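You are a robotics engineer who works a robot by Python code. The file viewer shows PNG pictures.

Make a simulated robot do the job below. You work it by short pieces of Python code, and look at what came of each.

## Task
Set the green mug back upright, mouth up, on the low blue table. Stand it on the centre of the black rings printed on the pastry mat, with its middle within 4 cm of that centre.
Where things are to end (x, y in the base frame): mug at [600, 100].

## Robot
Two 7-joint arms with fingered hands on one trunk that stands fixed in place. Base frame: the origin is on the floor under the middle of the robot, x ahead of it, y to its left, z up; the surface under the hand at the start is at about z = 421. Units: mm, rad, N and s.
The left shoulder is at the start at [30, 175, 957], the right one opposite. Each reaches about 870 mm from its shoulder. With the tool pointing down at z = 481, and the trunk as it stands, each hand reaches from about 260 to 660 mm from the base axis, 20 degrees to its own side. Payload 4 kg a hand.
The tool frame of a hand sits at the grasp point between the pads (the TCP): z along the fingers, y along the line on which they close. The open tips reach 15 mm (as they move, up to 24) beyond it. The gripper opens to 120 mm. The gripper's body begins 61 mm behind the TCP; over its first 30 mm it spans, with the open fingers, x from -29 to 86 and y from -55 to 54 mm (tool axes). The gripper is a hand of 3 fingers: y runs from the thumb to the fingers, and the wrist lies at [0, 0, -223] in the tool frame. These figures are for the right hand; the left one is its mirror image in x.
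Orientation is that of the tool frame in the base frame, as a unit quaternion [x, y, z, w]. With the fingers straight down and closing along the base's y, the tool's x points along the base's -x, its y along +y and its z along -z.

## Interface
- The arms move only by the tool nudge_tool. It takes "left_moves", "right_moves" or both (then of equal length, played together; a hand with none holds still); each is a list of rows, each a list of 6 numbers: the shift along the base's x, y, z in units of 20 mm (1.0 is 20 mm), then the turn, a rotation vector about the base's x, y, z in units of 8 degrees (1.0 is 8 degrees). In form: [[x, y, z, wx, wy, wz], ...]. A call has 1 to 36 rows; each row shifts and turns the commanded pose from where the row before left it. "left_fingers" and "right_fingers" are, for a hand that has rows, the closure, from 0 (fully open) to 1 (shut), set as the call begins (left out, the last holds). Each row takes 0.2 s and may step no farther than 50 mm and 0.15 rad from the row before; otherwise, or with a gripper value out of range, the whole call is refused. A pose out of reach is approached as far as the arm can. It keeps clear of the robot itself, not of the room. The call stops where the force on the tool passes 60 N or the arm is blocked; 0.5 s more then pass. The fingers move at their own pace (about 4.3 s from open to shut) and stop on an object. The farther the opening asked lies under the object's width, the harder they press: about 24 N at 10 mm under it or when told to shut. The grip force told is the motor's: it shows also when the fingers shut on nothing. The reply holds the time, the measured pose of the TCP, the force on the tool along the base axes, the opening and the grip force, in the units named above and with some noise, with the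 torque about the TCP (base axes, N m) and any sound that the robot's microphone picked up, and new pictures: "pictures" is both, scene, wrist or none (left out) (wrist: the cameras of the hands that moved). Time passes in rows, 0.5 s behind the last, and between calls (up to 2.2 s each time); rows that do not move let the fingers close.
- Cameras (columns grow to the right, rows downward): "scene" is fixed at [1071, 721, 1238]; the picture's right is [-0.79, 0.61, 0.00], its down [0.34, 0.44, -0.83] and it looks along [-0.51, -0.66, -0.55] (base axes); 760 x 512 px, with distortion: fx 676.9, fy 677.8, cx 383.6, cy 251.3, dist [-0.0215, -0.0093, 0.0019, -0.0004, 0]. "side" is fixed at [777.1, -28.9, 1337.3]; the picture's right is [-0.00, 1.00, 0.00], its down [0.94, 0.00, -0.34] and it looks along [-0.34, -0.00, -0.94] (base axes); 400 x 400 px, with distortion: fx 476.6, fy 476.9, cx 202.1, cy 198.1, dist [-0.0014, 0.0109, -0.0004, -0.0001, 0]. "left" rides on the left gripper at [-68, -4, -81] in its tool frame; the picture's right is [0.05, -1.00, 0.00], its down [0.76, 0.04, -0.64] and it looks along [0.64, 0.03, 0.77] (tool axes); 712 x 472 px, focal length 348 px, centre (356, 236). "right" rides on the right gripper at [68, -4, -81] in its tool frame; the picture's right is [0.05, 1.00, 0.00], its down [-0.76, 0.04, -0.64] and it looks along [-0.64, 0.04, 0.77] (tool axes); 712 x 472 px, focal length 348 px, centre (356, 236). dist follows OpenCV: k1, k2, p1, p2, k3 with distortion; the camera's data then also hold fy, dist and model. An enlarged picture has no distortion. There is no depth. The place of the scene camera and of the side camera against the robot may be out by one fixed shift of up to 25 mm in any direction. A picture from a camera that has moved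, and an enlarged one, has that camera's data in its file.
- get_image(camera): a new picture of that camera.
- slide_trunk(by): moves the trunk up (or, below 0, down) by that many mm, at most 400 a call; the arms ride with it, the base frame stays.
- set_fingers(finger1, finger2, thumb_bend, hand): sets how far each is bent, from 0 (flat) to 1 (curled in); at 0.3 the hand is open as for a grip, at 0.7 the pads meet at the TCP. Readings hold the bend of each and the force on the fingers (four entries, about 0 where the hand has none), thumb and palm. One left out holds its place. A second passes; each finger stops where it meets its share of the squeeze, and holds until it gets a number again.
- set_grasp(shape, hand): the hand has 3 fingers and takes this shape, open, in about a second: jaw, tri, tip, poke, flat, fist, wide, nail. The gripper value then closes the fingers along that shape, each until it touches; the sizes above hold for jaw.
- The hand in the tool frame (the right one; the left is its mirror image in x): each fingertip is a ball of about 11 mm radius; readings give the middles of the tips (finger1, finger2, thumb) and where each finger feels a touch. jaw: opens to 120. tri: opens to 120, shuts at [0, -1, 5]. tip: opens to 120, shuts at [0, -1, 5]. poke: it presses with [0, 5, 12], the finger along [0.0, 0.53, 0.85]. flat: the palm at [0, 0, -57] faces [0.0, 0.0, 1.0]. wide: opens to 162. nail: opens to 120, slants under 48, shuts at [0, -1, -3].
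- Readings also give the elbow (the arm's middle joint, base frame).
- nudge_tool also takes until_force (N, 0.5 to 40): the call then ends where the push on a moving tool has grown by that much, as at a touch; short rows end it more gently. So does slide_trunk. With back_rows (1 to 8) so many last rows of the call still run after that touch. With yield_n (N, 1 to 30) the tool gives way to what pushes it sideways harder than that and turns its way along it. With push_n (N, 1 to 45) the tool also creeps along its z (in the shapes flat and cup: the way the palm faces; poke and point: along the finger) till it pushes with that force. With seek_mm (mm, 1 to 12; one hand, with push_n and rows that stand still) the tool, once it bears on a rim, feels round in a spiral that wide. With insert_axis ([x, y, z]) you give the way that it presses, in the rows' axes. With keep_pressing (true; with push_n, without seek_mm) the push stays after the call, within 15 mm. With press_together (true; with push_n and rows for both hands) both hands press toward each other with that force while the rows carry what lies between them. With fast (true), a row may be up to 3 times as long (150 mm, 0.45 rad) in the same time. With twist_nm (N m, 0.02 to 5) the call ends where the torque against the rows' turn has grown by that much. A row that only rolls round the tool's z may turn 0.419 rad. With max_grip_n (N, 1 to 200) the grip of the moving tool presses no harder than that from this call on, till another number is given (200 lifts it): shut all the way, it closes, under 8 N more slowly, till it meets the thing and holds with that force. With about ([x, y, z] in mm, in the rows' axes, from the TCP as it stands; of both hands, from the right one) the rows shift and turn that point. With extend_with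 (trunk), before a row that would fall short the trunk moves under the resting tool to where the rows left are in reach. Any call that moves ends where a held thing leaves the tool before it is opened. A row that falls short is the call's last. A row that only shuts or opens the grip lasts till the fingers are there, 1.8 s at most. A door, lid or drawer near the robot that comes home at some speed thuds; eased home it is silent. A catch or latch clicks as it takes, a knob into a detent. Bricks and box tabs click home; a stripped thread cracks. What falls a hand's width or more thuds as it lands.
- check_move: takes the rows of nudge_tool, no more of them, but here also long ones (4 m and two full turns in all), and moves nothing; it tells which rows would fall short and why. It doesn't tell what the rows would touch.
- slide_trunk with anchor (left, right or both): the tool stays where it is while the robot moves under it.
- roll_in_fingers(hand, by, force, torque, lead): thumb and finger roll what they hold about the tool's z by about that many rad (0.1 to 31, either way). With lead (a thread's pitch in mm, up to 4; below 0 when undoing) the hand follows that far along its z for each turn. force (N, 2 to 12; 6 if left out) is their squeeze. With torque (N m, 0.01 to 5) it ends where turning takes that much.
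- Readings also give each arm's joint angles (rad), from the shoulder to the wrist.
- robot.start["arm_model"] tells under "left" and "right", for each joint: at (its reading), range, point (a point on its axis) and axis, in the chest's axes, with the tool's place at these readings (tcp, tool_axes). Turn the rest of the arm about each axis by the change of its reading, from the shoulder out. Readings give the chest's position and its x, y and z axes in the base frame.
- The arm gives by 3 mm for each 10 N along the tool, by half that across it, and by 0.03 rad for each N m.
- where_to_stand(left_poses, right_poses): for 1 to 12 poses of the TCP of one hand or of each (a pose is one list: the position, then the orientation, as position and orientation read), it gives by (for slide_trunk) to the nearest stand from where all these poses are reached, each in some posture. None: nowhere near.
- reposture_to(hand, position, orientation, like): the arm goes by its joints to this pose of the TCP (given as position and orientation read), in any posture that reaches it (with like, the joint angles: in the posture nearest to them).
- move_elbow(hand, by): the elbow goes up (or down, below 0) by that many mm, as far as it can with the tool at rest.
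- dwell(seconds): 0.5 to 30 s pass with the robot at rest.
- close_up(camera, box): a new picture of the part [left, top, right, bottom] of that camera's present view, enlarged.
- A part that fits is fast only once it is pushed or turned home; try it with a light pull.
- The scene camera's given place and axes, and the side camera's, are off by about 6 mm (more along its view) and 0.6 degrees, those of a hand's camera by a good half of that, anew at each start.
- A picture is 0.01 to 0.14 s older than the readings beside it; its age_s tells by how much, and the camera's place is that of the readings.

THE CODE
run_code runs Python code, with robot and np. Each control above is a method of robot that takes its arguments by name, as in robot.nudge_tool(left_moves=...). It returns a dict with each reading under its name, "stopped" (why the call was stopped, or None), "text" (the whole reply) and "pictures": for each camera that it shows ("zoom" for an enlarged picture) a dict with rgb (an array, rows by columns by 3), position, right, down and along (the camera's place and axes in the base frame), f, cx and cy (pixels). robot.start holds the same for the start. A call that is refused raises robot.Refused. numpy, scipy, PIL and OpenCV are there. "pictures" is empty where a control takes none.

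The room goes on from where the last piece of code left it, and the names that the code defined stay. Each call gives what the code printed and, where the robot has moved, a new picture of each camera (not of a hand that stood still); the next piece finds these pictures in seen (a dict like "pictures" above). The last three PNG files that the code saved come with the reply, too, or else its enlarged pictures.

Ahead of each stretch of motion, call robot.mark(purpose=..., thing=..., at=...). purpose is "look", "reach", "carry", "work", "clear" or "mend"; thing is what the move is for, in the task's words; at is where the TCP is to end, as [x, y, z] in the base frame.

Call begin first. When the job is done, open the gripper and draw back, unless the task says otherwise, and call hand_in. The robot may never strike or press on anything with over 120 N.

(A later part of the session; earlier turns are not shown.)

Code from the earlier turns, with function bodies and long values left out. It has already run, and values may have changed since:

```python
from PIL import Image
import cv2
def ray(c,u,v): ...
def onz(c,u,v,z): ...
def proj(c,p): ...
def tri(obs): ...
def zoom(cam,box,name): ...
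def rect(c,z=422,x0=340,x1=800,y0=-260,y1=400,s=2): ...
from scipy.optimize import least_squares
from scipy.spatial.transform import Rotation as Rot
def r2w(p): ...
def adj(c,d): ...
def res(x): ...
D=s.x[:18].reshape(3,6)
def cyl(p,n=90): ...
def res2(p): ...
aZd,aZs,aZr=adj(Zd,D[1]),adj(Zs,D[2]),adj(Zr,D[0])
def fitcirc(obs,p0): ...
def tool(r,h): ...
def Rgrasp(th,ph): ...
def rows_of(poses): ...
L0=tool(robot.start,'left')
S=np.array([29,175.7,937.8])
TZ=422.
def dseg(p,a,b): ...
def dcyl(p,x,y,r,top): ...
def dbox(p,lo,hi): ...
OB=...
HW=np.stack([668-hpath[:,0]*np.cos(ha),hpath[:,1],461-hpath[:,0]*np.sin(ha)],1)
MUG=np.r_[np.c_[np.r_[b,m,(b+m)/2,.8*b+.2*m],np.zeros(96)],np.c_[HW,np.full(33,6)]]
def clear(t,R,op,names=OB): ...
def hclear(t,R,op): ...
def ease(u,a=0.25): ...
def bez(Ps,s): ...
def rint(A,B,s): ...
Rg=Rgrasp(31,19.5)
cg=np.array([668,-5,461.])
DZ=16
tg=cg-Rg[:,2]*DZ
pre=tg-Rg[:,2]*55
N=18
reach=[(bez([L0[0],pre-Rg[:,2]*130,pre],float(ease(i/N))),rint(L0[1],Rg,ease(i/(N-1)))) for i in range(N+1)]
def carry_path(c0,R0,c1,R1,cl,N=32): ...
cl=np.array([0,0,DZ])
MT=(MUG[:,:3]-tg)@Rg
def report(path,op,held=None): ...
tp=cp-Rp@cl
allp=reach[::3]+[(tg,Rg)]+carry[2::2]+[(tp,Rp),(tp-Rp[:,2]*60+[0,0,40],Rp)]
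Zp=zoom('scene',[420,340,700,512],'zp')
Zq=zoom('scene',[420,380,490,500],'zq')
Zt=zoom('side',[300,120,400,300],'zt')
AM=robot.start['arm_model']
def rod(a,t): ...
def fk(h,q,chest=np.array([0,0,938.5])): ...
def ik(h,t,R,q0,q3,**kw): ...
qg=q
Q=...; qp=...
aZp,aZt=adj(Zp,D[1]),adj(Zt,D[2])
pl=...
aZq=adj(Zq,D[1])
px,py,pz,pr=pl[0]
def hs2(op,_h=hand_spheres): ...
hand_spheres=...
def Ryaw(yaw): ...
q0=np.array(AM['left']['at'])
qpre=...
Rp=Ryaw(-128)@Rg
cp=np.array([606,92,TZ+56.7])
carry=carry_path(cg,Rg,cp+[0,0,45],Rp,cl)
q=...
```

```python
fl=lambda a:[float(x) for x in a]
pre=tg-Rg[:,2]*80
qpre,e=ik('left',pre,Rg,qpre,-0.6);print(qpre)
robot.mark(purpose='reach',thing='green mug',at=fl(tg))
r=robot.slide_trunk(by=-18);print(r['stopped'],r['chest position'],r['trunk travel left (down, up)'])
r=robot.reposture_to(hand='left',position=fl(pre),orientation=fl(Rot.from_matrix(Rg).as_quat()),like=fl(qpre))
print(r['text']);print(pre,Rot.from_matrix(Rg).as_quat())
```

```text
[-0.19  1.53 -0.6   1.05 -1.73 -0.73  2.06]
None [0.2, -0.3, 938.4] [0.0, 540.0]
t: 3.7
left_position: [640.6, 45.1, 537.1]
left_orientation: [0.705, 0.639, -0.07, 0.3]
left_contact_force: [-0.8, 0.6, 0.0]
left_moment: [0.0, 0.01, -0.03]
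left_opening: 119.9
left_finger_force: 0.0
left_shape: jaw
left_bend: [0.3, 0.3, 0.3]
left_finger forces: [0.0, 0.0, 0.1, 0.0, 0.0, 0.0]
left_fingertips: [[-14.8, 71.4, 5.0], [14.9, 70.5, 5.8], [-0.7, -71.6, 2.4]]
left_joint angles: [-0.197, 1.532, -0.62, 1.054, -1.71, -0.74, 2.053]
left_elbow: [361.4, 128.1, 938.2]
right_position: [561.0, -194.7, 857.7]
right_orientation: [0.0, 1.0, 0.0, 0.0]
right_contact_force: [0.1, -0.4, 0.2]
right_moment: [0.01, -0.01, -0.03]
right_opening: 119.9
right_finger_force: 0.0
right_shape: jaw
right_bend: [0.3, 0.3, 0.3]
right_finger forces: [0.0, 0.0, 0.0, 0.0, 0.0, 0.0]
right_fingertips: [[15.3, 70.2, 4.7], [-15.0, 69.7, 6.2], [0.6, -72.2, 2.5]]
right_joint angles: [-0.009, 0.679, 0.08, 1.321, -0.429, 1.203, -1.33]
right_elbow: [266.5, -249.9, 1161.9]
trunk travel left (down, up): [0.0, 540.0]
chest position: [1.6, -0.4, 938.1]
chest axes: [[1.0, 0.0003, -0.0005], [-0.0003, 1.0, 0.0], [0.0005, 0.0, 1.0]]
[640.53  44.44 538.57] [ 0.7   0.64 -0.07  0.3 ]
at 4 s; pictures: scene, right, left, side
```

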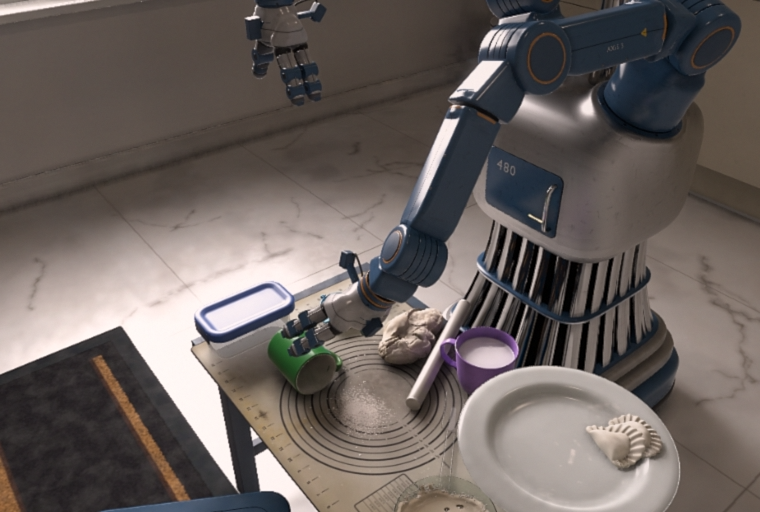

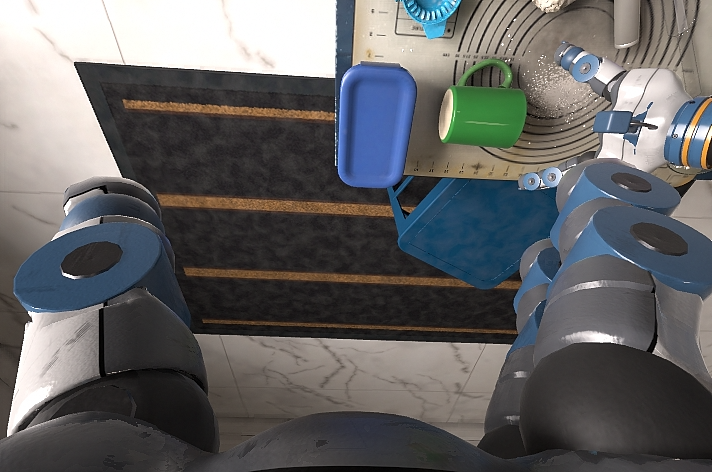

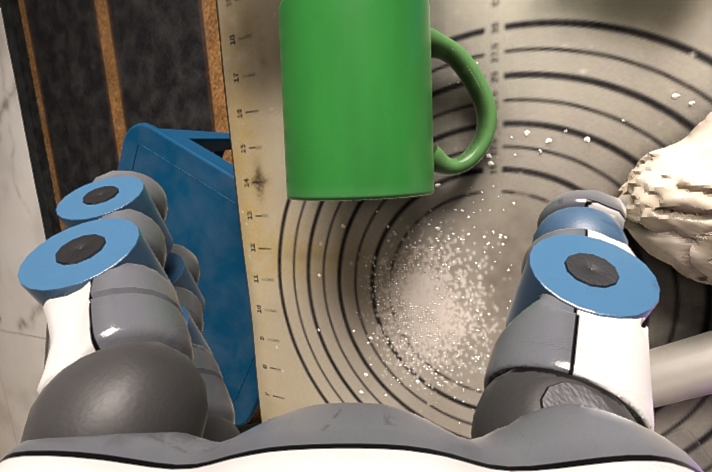

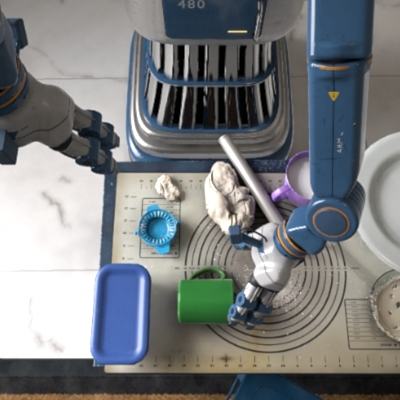

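```python
last=r
def overlay(c,name,r,mug=True,T=None):
    im=c['rgb'].copy()
    f=(lambda p:p) if T is None else T
    if mug:
        for ring in cyl([668,-15,0,39,93.5,461]):cv2.polylines(im,[proj(c,f(ring)).round().astype(np.int32)],True,(255,0,0),1)
        cv2.polylines(im,[proj(c,f(HW)).round().astype(np.int32)],False,(255,0,0),1)
    p,R=tool(r,'left')
    for q in r['left_fingertips']:
        w=p+R@np.array(q);uv=proj(c,w)[0];rad=11*c['f']/((w-c['position'])@c['along'])
        cv2.circle(im,tuple(uv.round().astype(int).tolist()),int(rad),(255,255,0),1)
    Image.fromarray(im).save(name+'.png')
cu=lambda cam,box:robot.close_up(camera=cam,box=box)['pictures']['zoom']
Lc1=seen['left'];overlay(Lc1,'o1',r)
overlay(adj(cu('right',[420,20,690,200]),D[0]),'o2',r)
overlay(adj(cu('scene',[250,280,420,400]),D[1]),'o3',r)
print(robot.check_move(left_moves=rows_of([(pre,Rg),(tg,Rg)]+carry[1:]+[(cp-Rp@cl,Rp)]))['text'])
```

```text
every row is in reach
left fingertips at the last pose, as now bent (base frame): [[537.0, 69.0, 471.0], [545.0, 56.0, 497.0], [661.0, 140.0, 485.0]]
at 4 s; pictures: scene, side, o1.png, o2.png, o3.png
```

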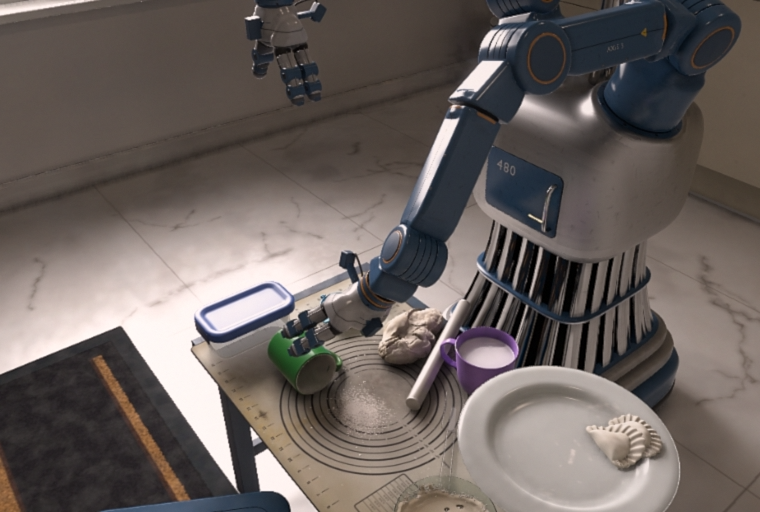

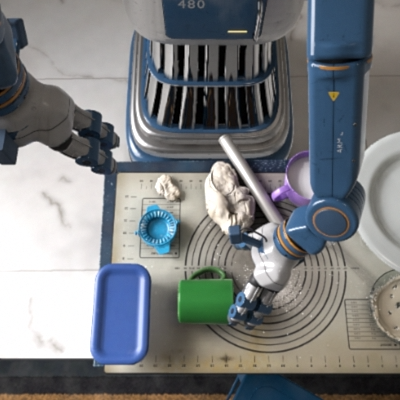

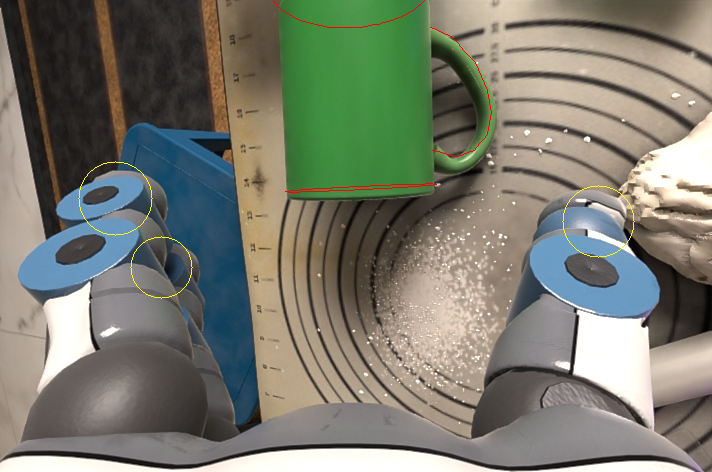

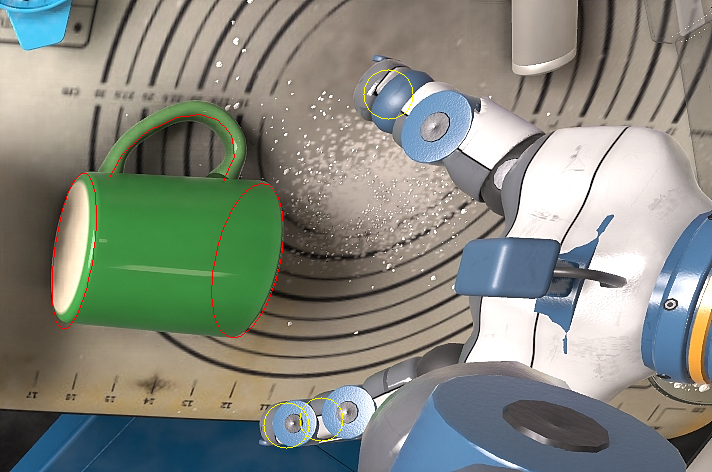

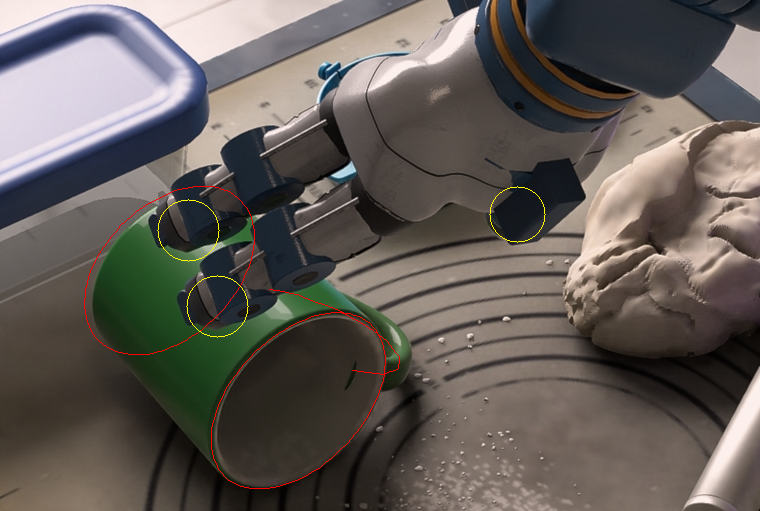

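```python
def show(r):
    for k in['stopped','t','left_position','left_orientation','left_contact_force','left_moment','left_opening','left_finger_force','left_bend','left_finger forces','left_fingertips','left_joint angles','chest position']:print(k,r.get(k))
    print([ (k,v) for k,v in r.items() if k not in robot.start and k!='pictures'])
cg=np.array([668,-3,461.]);tg=cg-Rg[:,2]*DZ
near=tg-Rg[:,2]*14
path=[(pre+(near-pre)*float(ease(i/8)),Rg) for i in range(9)]
robot.mark(purpose='reach',thing='green mug',at=fl(tg))
r=robot.nudge_tool(left_moves=rows_of(path),left_fingers=0.2);cmd=path[-1];show(r);print(near)
overlay(cu('left',[300,0,712,280]),'o1',r)
overlay(adj(cu('right',[420,30,600,170]),D[0]),'o2',r)
overlay(adj(cu('scene',[250,290,390,400]),D[1]),'o3',r)
```

```text
stopped None
t 5.6
left_position [658.9, 12.6, 485.0]
left_orientation [0.705, 0.639, -0.07, 0.3]
left_contact_force [0.7, 0.7, 0.6]
left_moment [-0.03, 0.01, -0.02]
left_opening 95.4
left_finger_force 0.0
left_bend [0.38, 0.38, 0.38]
left_finger forces [0.0, 0.0, 0.1, 0.0, 0.0, 0.0]
left_fingertips [[-15.2, 57.2, 5.2], [15.9, 58.6, 4.8], [0.0, -60.3, 4.8]]
left_joint angles [-0.133, 1.782, -0.682, 0.651, -1.778, -0.745, 2.3]
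chest position [1.6, -0.4, 938.1]
[("left joints allow a turn about the tool's z of", [5.585, -0.698])]
[659.42  12.45 485.24]
at 6 s; pictures: scene, left, side, o1.png, o2.png, o3.png
```

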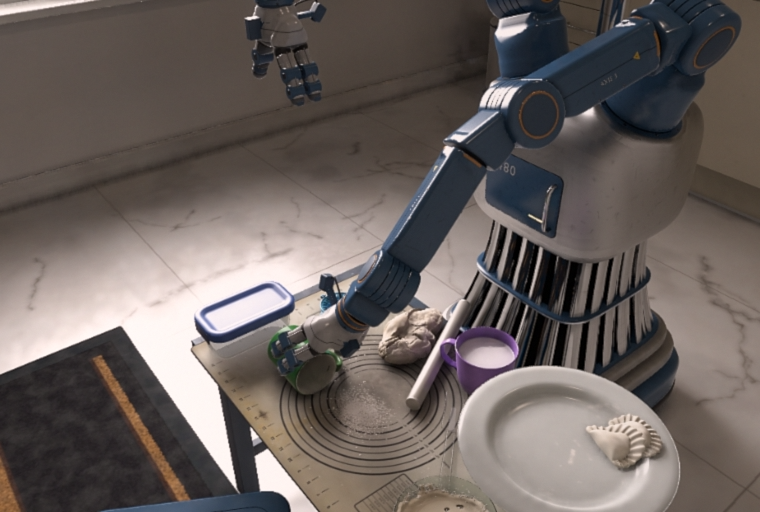

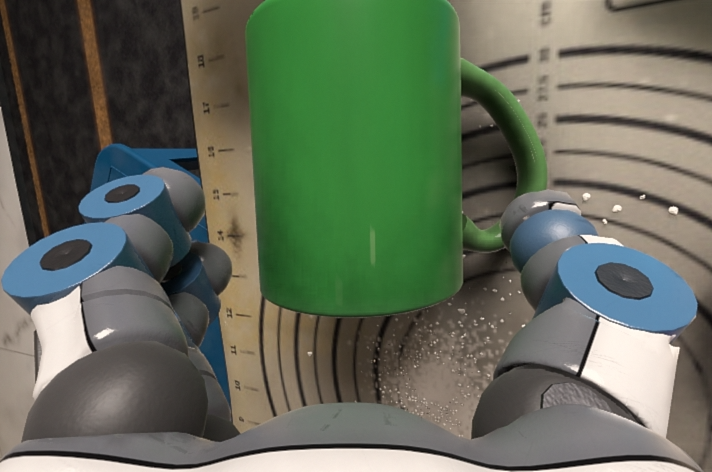

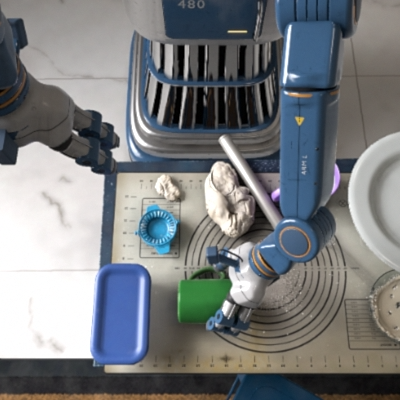

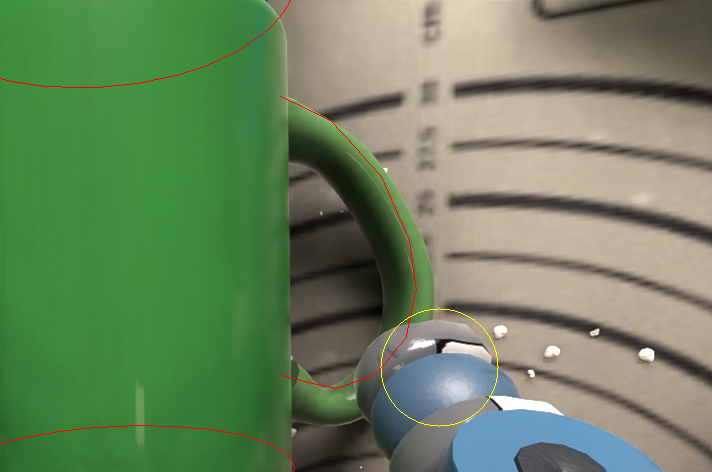

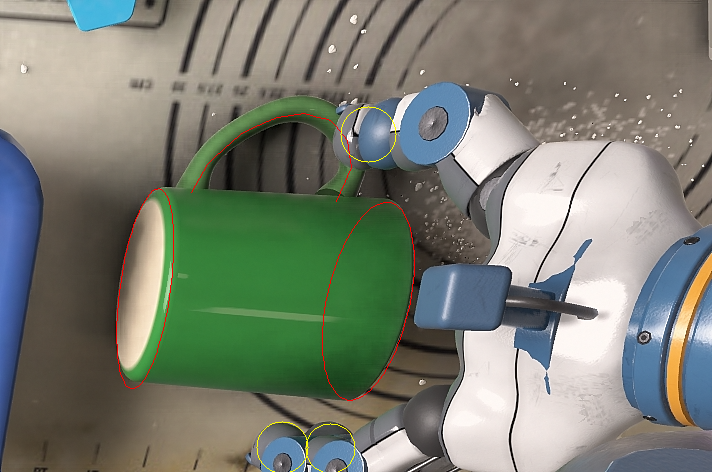

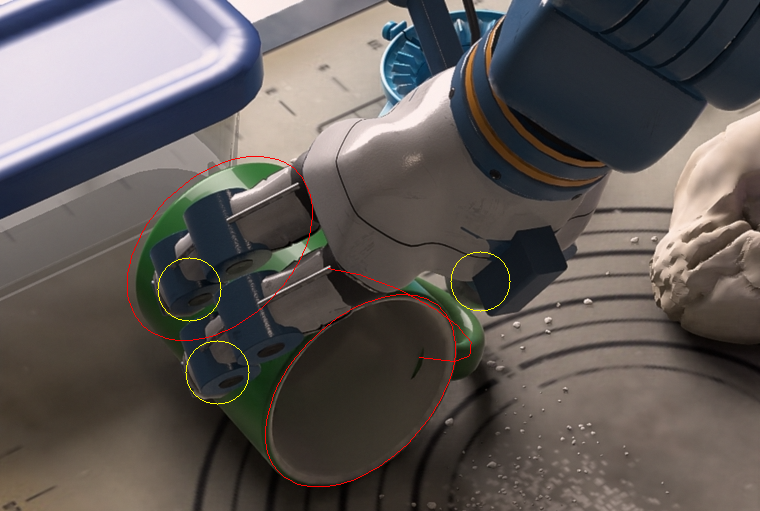

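```python
Rg=Rgrasp(31,20.5);DZ=12.5;cg=np.array([668,-3.5,461.]);tg=cg-Rg[:,2]*DZ+Rg[:,1]*1.5
print(np.linalg.norm(tg-223*Rg[:,2]-S))
path=[(cmd[0]+(tg-cmd[0])*i/5,rint(cmd[1],Rg,i/5)) for i in range(6)]
robot.mark(purpose='reach',thing='green mug',at=fl(tg))
r=robot.nudge_tool(left_moves=rows_of(path),left_fingers=0.275,until_force=4);cmd=path[-1];show(r);print(tg,Rot.from_matrix(Rg).as_quat())
overlay(cu('left',[120,0,620,340]),'o1',r)
overlay(adj(cu('right',[420,40,600,180]),D[0]),'o2',r)
overlay(adj(cu('scene',[250,300,390,405]),D[1]),'o3',r)
```

```text
640.628851763966
stopped None
t 7.0
left_position [665.6, 3.2, 471.6]
left_orientation [0.704, 0.636, -0.065, 0.308]
left_contact_force [0.7, -0.8, 0.2]
left_moment [-0.02, -0.02, -0.01]
left_opening 89.3
left_finger_force 0.0
left_bend [0.41, 0.41, 0.4]
left_finger forces [0.1, 0.1, 0.0, 0.1, 0.0, 0.1]
left_fingertips [[-14.4, 54.0, 5.6], [15.1, 53.8, 4.6], [-0.2, -55.1, 4.8]]
left_joint angles [-0.087, 1.876, -0.723, 0.468, -1.808, -0.747, 2.4]
chest position [1.6, -0.4, 938.1]
[("left joints allow a turn about the tool's z of", [5.411, -0.524])]
[665.65   2.94 471.56] [ 0.7   0.64 -0.06  0.31]
at 7 s; pictures: scene, left, side, o1.png, o2.png, o3.png
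```

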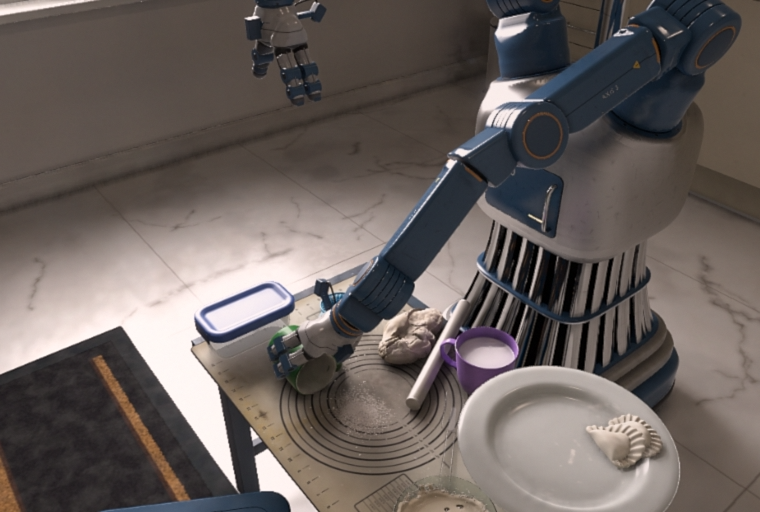

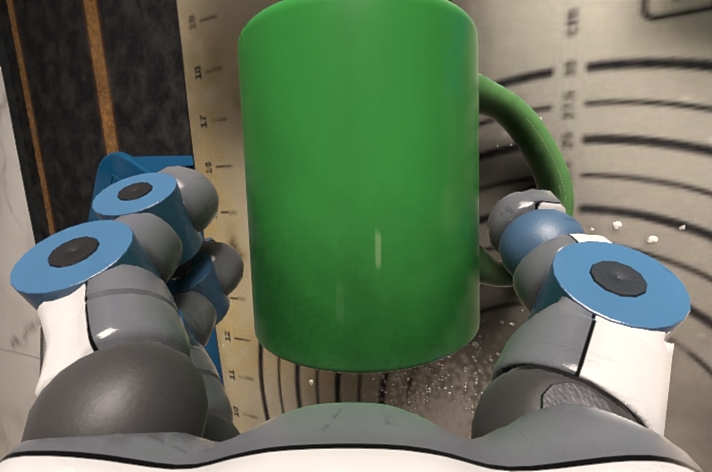

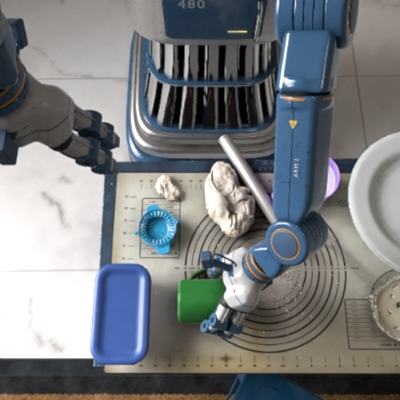

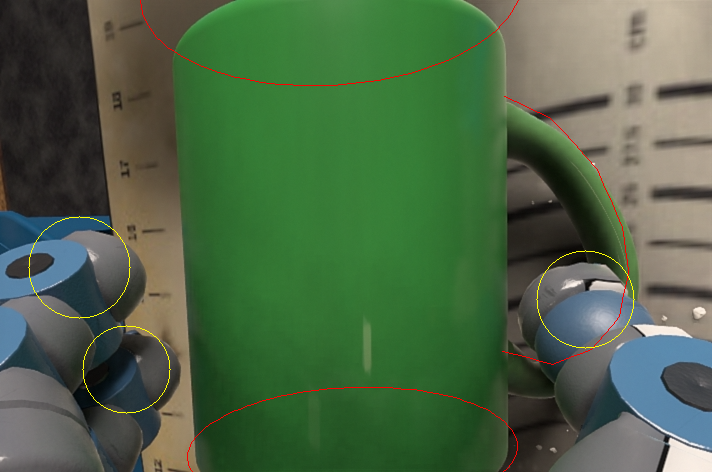

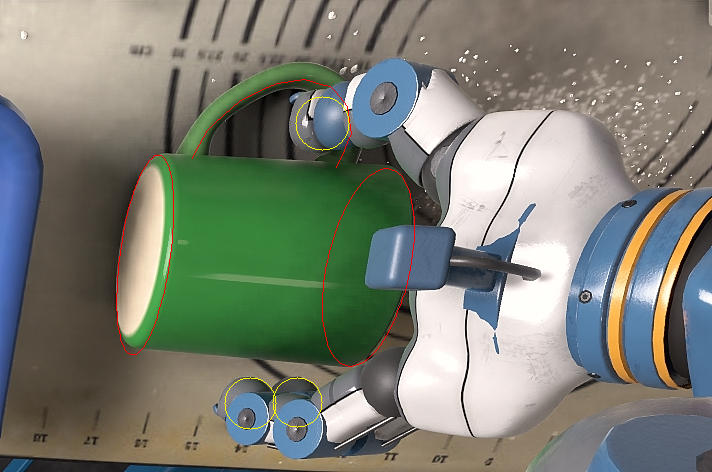

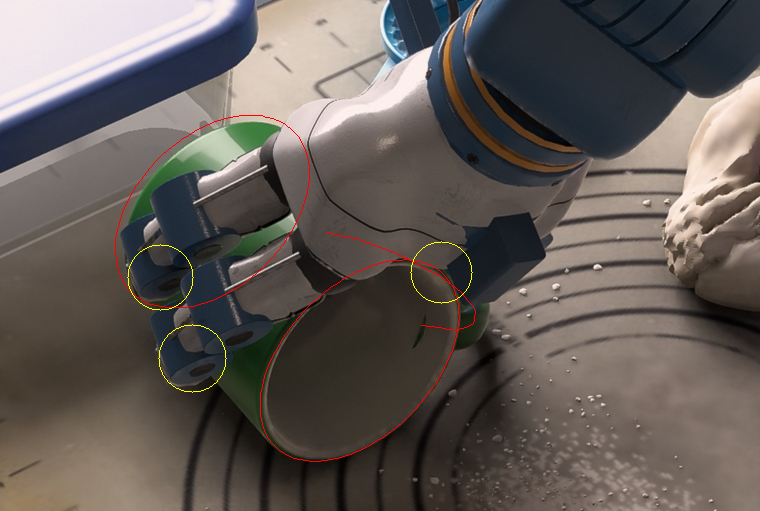

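```python
pre_grip=seen['left']
tg2=tg+Rg[:,2]*2.5-Rg[:,1]*0.7
path=[cmd,((tg+tg2)/2,Rg),(tg2,Rg)]+[(tg2,Rg)]*4
robot.mark(purpose='reach',thing='green mug',at=fl(tg2))
r=robot.nudge_tool(left_moves=rows_of(path),left_fingers=1.0,max_grip_n=22);cmd=path[-1];show(r);print(tg2)
overlay(cu('left',[100,0,640,400]),'o1',r)
overlay(adj(cu('right',[420,40,600,180]),D[0]),'o2',r)
overlay(adj(cu('scene',[250,300,390,405]),D[1]),'o3',r)
```

```text
stopped None
t 9.3
left_position [664.8, 2.6, 469.3]
left_orientation [0.704, 0.636, -0.065, 0.308]
left_contact_force [0.3, 0.2, -0.6]
left_moment [0.0, 0.0, 0.01]
left_opening 69.1
left_finger_force 22.2
left_bend [0.49, 0.47, 0.46]
left_finger forces [9.4, 10.3, 0.1, 0.0, 21.0, 0.0]
left_fingertips [[-15.4, 42.1, 4.7], [15.0, 45.5, 4.6], [-0.1, -47.7, 3.6]]
left_joint angles [-0.082, 1.888, -0.728, 0.449, -1.812, -0.745, 2.407]
chest position [1.7, -0.5, 938.1]
[('left_mean force', [0.54, -0.5, -0.07]), ('left_touch', [[-13.7, 35.0, 7.1], [14.2, 36.6, 4.2], [1.6, -40.7, 3.7]]), ('right_mean force', [-0.08, 0.09, -0.03]), ("left joints allow a turn about the tool's z of", [5.411, -0.524])]
[665.75   1.65 469.31]
at 10 s; pictures: scene, left, side, o1.png, o2.png, o3.png
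```

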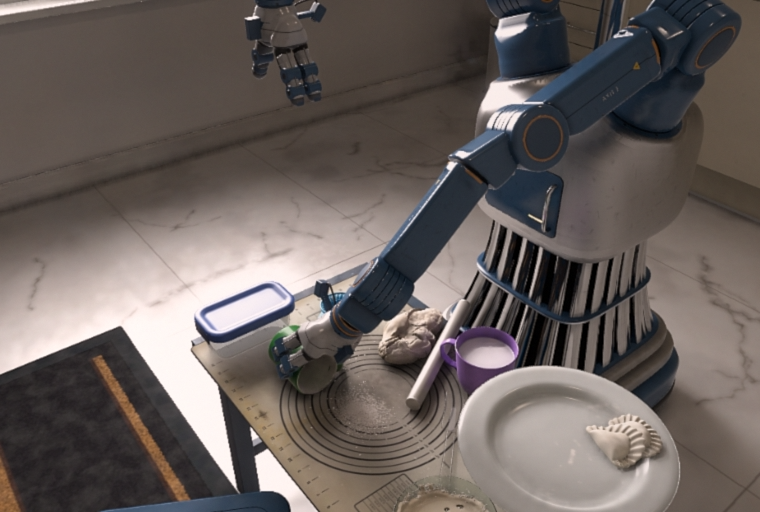

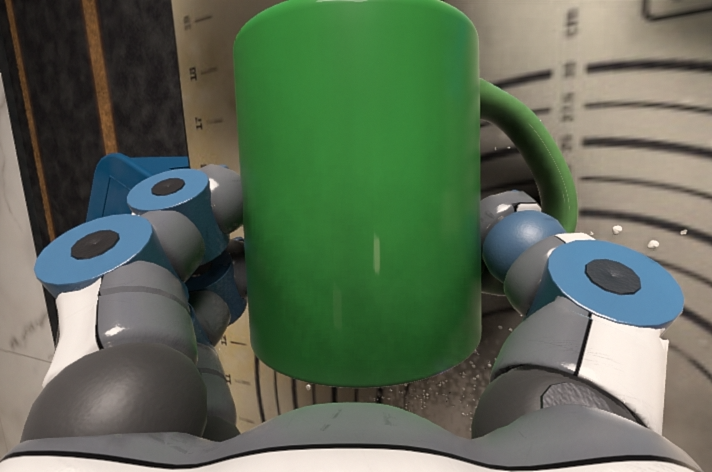

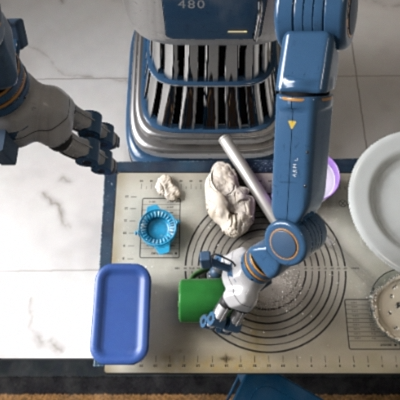

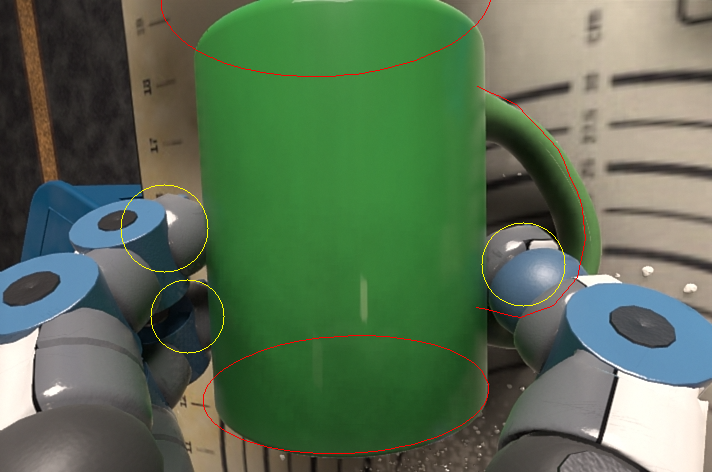

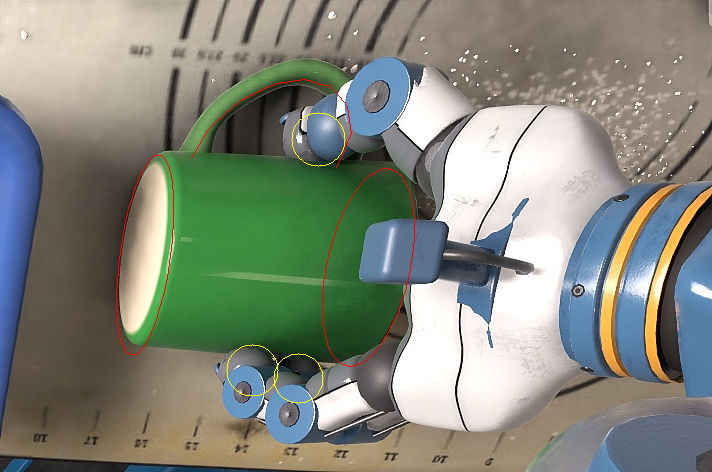

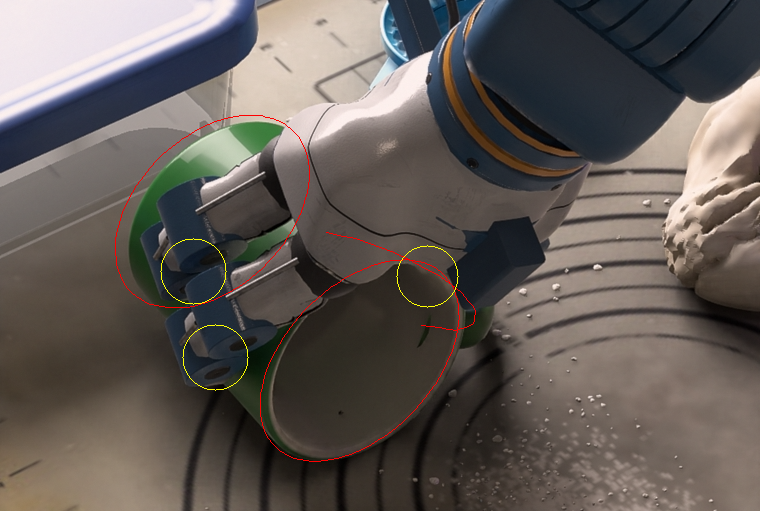

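```python
def hand_spheres(op):
    Sx=[];h=op/2+11
    for x in(-15,15):
        for y,z,rr in[(40,-60,14),(50,-45,14),(min(h+12,64),-28,16),(min(h+6,68),-8,14),(h,5,12)]:Sx.append((x,y,z,rr,'finger'))
    for y,z,rr in[(-40,-58,14),(-52,-42,14),(-min(h+14,66),-23,16),(-h-5,-7,12),(-h,4,12)]:Sx.append((0,y,z,rr,'thumb'))
    for y in(-25,0,25):Sx.append((0,y,-85,33,'palm'))
    Sx+=[(-78,-4,-93,19,'cam'),(-50,-4,-95,10,'cam'),(38,0,-83,17,'box'),(38,0,-100,17,'box'),(0,0,-125,34,'wr'),(0,0,-170,48,'wr'),(0,0,-223,54,'wr')]
    return np.array([s[:4] for s in Sx],float),[s[4] for s in Sx]
grip_img=seen['left'];tG,RG=tool(r,'left')
cm=np.array([666.5,-3.5,461.]);cl=RG.T@(cm-tG);print(cl)
SH=np.array([-1.5,1.5,0])
MT=(MUG[:,:3]+SH-tG)@RG
t1=cmd[0]+[-5,5,55]
path=[(cmd[0]+(t1-cmd[0])*float(ease(i/7,0.35)),Rg) for i in range(8)]
Rp=Ryaw(-126)@Rg;cp=np.array([605,94,TZ+57.]);tp=cp-Rp@cl
robot.mark(purpose='carry',thing='green mug',at=fl(tp))
r=robot.nudge_tool(left_moves=rows_of(path));cmd=path[-1];show(r)
def Tof(r):
    t,R=tool(r,'left');return lambda p:t+((p+SH-tG)@RG)@R.T
overlay(cu('left',[100,0,640,400]),'o1',r,T=Tof(r))
overlay(adj(cu('right',[420,40,620,190]),D[0]),'o2',r,T=Tof(r))
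overlay(adj(cu('scene',[250,275,390,385]),D[1]),'o3',r,T=Tof(r))
```

```text
[-0.9  -1.32 10.32]
stopped None
t 11.4
left_position [661.8, 7.3, 526.1]
left_orientation [0.705, 0.636, -0.064, 0.306]
left_contact_force [0.6, 0.1, -3.3]
left_moment [0.08, -0.01, -0.03]
left_opening 68.8
left_finger_force 22.1
left_bend [0.49, 0.47, 0.46]
left_finger forces [9.0, 10.7, 0.0, 0.1, 21.2, 0.0]
left_fingertips [[-15.4, 42.1, 4.7], [15.9, 45.0, 5.8], [-0.1, -47.7, 3.6]]
left_joint angles [-0.211, 1.648, -0.651, 0.855, -1.731, -0.73, 2.201]
chest position [1.8, -0.4, 938.1]
[('left_touch', [[-13.5, 34.2, 7.6], [14.8, 37.1, 4.5], [0.7, -40.2, 3.5]]), ("left joints allow a turn about the tool's z of", [5.585, -0.698])]
at 11 s; pictures: scene, left, side, o1.png, o2.png, o3.png
```

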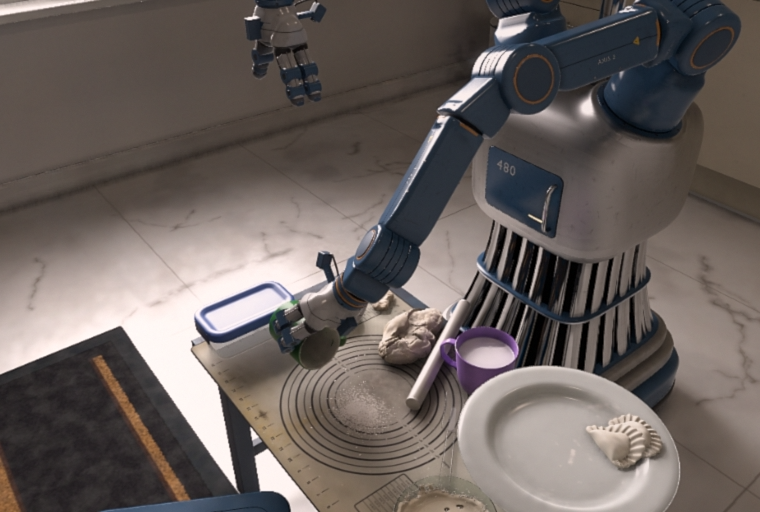

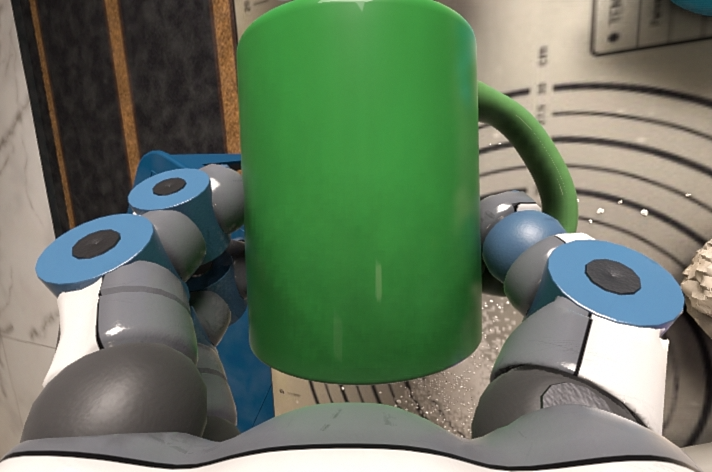

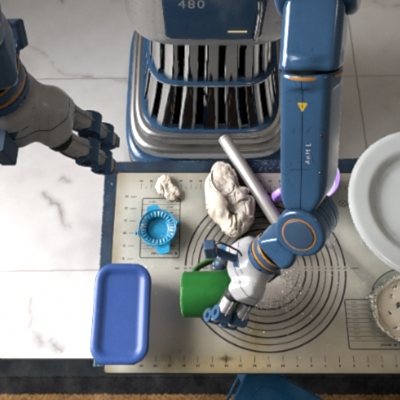

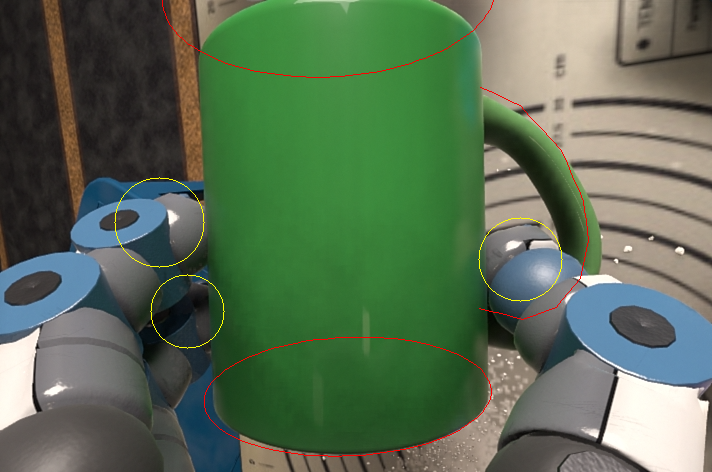

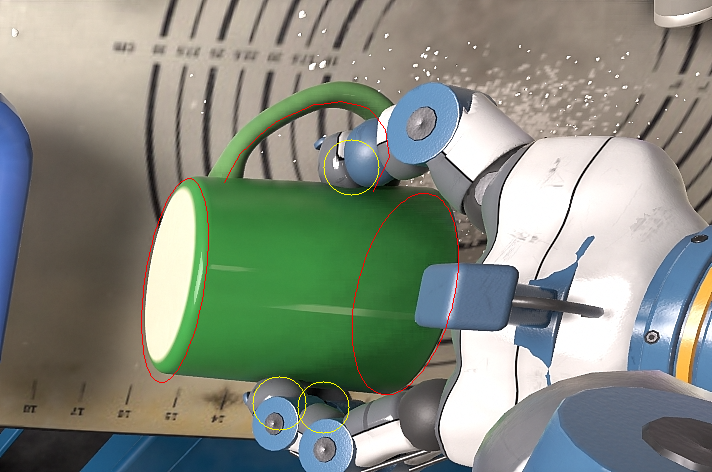

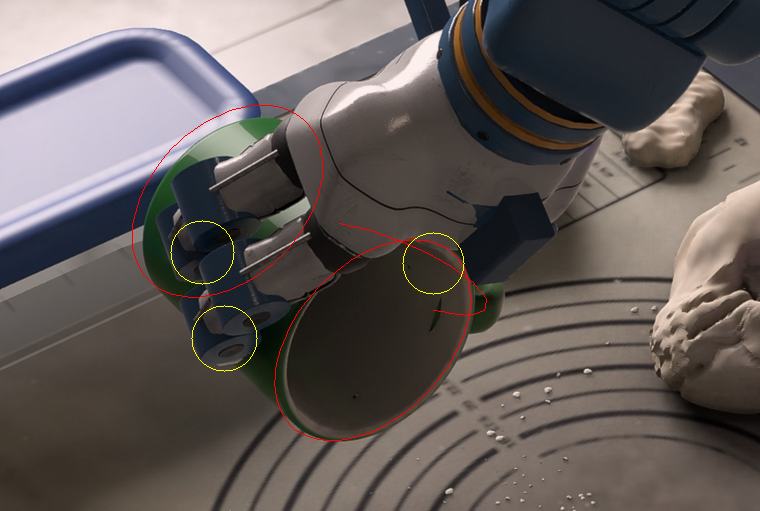

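```python
c0=cmd[0]+cmd[1]@cl;c1=cp+[6,-8,45];N=30
path=[]
for i in range(N+1):
    u=i/N;c=bez([c0,c0+[-8,5,55],c1+[14,-30,65],c1],float(ease(u,0.2)));R=rint(cmd[1],Rp,ease(u/0.94,0.22))
    path.append((c-R@cl,R))
rep=report(path,70,MT);print(rep);print('place',report([(tp,Rp)],70,MT),report([(tp,Rp)],100))
rows=rows_of(path);print(np.linalg.norm(np.array(rows)[:,3:],axis=1).max()*8)
ck=robot.check_move(left_moves=rows_of(path+[(tp-[0,0,6],Rp)]))['text'];print(ck)
if ck.startswith('every row') and min(v[0] for v in rep.values())>=20:
    robot.mark(purpose='carry',thing='green mug',at=fl(tp))
    r=robot.nudge_tool(left_moves=rows);cmd=path[-1];show(r);print(cmd[0],Rot.from_matrix(Rp).as_quat())
    V1=adj(cu('side',[210,170,390,350]),D[2]);V2=adj(cu('right',[510,0,712,170]),D[0]);V3=adj(cu('scene',[310,270,510,430]),D[1])
    for c,n in[(V1,'o1'),(V2,'o2'),(V3,'o3')]:overlay(c,n,r,T=Tof(r))
```

```text
{'pin': (56, 'cam', 29), 'dough': (53, 'finger', 30), 'cup': (32, 'cam', 30), 'plate': (33, 'cam', 30), 'm_pin': (40, 30), 'm_dough': (42, 30), 'm_box': (54, 0)}
place {'table': (25, 'cam', 0), 'pin': (31, 'cam', 0), 'dough': (19, 'finger', 0), 'cup': (26, 'palm', 0), 'plate': (17, 'wr', 0), 'spatula': (14, 'cam', 0), 'm_pin': (20, 0), 'm_dough': (39, 0)} {'table': (25, 'cam', 0), 'pin': (31, 'cam', 0), 'dough': (7, 'finger', 0), 'cup': (26, 'palm', 0), 'plate': (17, 'wr', 0), 'spatula': (14, 'cam', 0)}
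6.480759509674688
every row is in reach
left fingertips at the last pose, as now bent (base frame): [[562.0, 80.0, 464.0], [568.0, 65.0, 490.0], [640.0, 125.0, 478.0]]
stopped None
t 17.6
left_position [605.5, 93.7, 529.7]
left_orientation [0.767, -0.412, 0.434, 0.232]
left_contact_force [0.6, -0.1, -2.4]
left_moment [0.0, 0.01, -0.01]
left_opening 68.7
left_finger_force 22.1
left_bend [0.49, 0.47, 0.46]
left_finger forces [10.5, 11.0, 0.0, 0.0, 21.2, 0.1]
left_fingertips [[-16.5, 43.2, 4.8], [14.5, 45.0, 4.5], [-0.1, -47.7, 3.6]]
left_joint angles [-0.059, 1.573, -0.677, 1.271, -1.114, -1.143, -1.077]
chest position [0.5, -0.6, 939.4]
[('left_touch', [[-13.5, 34.4, 7.7], [14.1, 37.4, 4.4], [1.1, -39.5, 3.8]]), ("left joints allow a turn about the tool's z of", [2.269, -4.189])]
[605.27  92.26 530.08] [ 0.77 -0.41  0.43  0.23]
at 18 s; pictures: scene, left, side, o1.png, o2.png, o3.png
```

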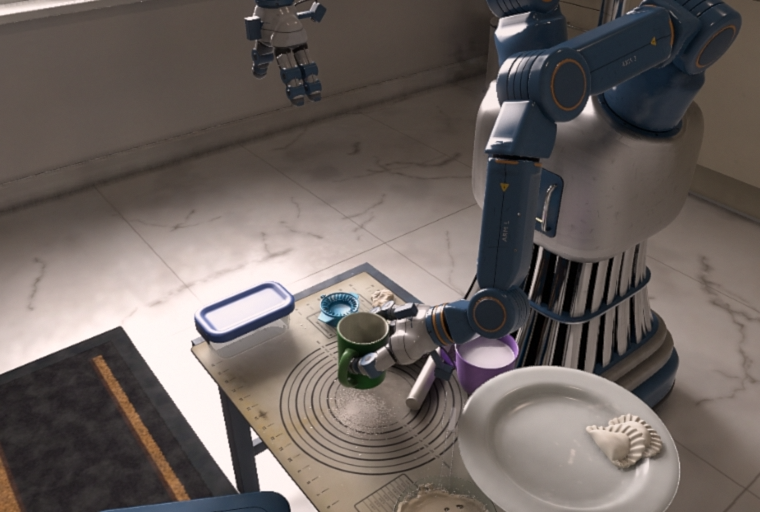

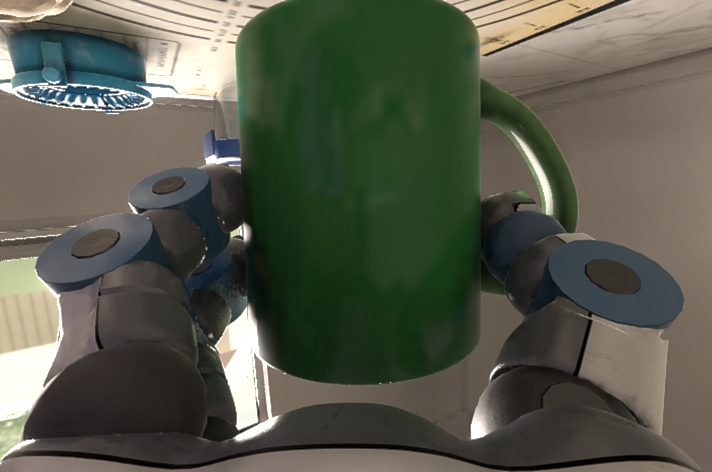

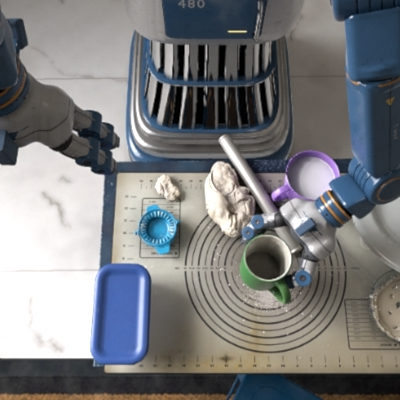

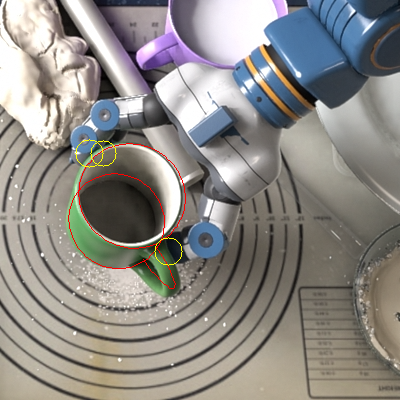

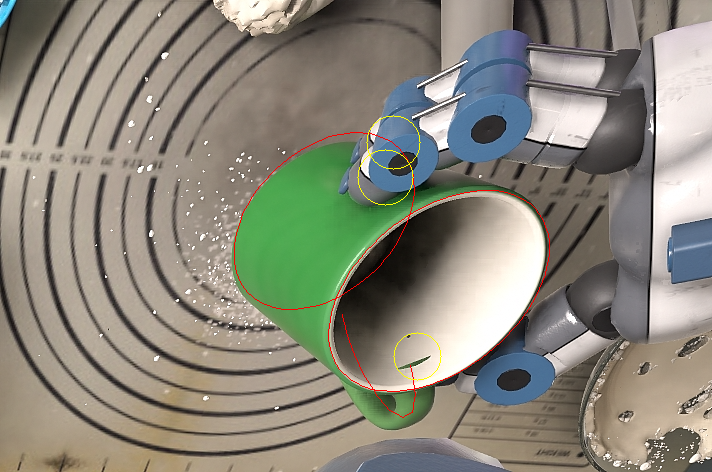

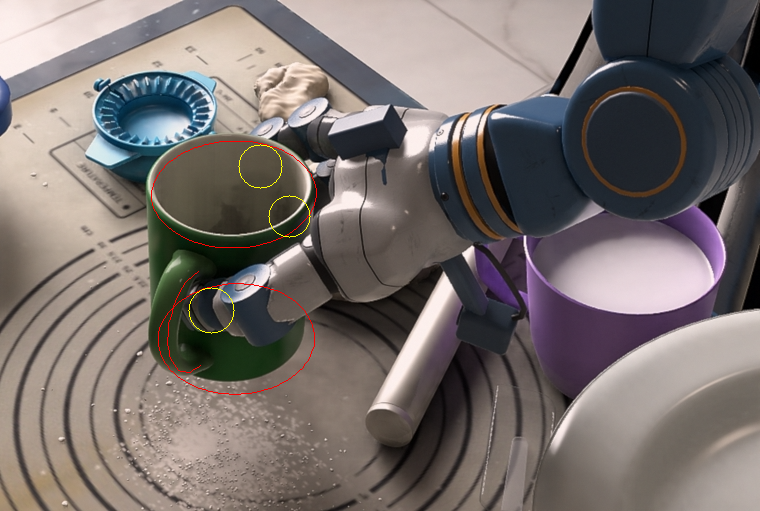

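```python
V4=adj(cu('scene',[320,305,410,395]),D[1]);V5=adj(cu('right',[565,35,680,160]),D[0])
Image.fromarray(V4['rgb']).save('o1.png');Image.fromarray(V5['rgb']).save('o2.png')
def gmask(im):
    im=cv2.GaussianBlur(im,(0,0),0.8).astype(float);return (im[...,1]>1.2*im[...,0]+1)&(im[...,1]>1.2*im[...,2]+1)
def axis_left(c,rowsL,rowsR):
    m=gmask(c['rgb']);ns=[]
    for rows_,side in[(rowsL,0),(rowsR,1)]:
        pts=[]
        for v in rows_:
            u=np.where(m[v,200:495])[0]+200;pts.append((u.min() if side==0 else u.max(),v))
        ds=np.array([ray(c,*p)[1] for p in pts]);ns.append(np.linalg.svd(ds)[2][-1])
        print([int(p[0]) for p in pts])
    a=np.cross(*ns);a/=np.linalg.norm(a);return a*np.sign(a@c['down'])
rl=list(range(55,160,12))+list(range(305,335,8));rr=list(range(45,75,6))+list(range(130,195,12))+list(range(305,330,8))
print('at grip',axis_left(grip_img,rl,rr)*57.3)
print('now',axis_left(seen['left'],rl,rr)*57.3)
```

```text
[233, 234, 235, 235, 236, 237, 237, 239, 240, 250, 250, 251, 252]
[475, 475, 475, 475, 475, 479, 478, 480, 480, 480, 480, 475, 475, 476, 476]
at grip [-0.49 57.21  3.24]
[237, 237, 238, 238, 239, 239, 240, 246, 248, 256, 257, 268, 273]
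[474, 473, 473, 472, 471, 478, 479, 479, 478, 479, 479, 469, 468, 467, 467]
now [ 1.57 -2.6  57.22]
at 18 s; pictures: o1.png, o2.png
```

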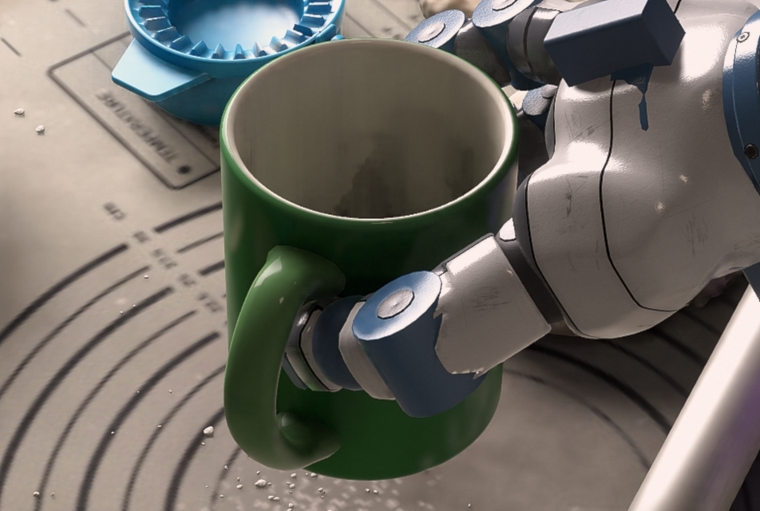

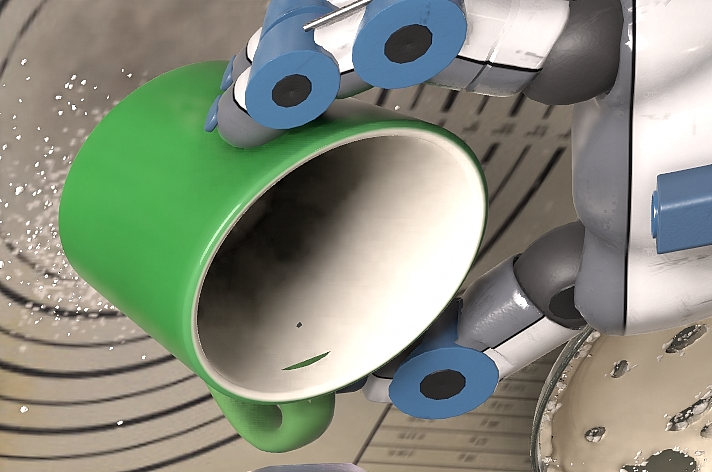

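```python
sil2=[(V4,[(220,150),(224,240),(229,330),(519,140),(516,188),(502,385),(370,39),(280,59),(470,66)]),(V5,[(85,284),(140,329),(195,374),(225,61),(400,114),(488,205),(465,280),(400,356),(285,403)])]
def cyl2(p,n=360):
    a=np.array([p[3]/57.3,p[4]/57.3,1]);a/=np.linalg.norm(a);u=np.cross([0,1,0],a);u/=np.linalg.norm(u);w=np.cross(a,u)
    t=np.linspace(0,2*np.pi,n,endpoint=False);ring=p[5]*(np.outer(np.cos(t),u)+np.outer(np.sin(t),w))+p[:3]
    return ring-a*88,ring
def res3(p):
    b,m=cyl2(p);o=[]
    for c,pp in sil2:
        hull=cv2.convexHull(proj(c,np.r_[b,m]).astype(np.float32));sc=np.linalg.norm(c['position']-p[:3])/c['f']
        o+=[cv2.pointPolygonTest(hull,(float(u),float(v)),True)*sc for u,v in pp]
    return np.array(o)
jac=lambda p:np.stack([(res3(p+d*.2)-res3(p-d*.2))/.4 for d in np.eye(6)],1)
s3=least_squares(res3,np.array([611,87,561,0,0,38.5]),jac=jac);print(s3.x,s3.fun)
print(Tof(r)(np.array([[668,31.7,461],[668,-61.7,461]])))
```

```text
[610.47  84.26 563.09  -2.32  -0.59  39.32] [-0.75  0.04  1.11 -0.4  -0.1   1.57 -0.17  0.18  0.39  0.67 -0.05 -0.89  0.2  -0.73 -0.3   0.25 -0.22  0.11]
[[611.18  87.47 560.31]
 [611.34  87.44 466.91]]
at 18 s; pictures: none, as the robot has not moved
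```

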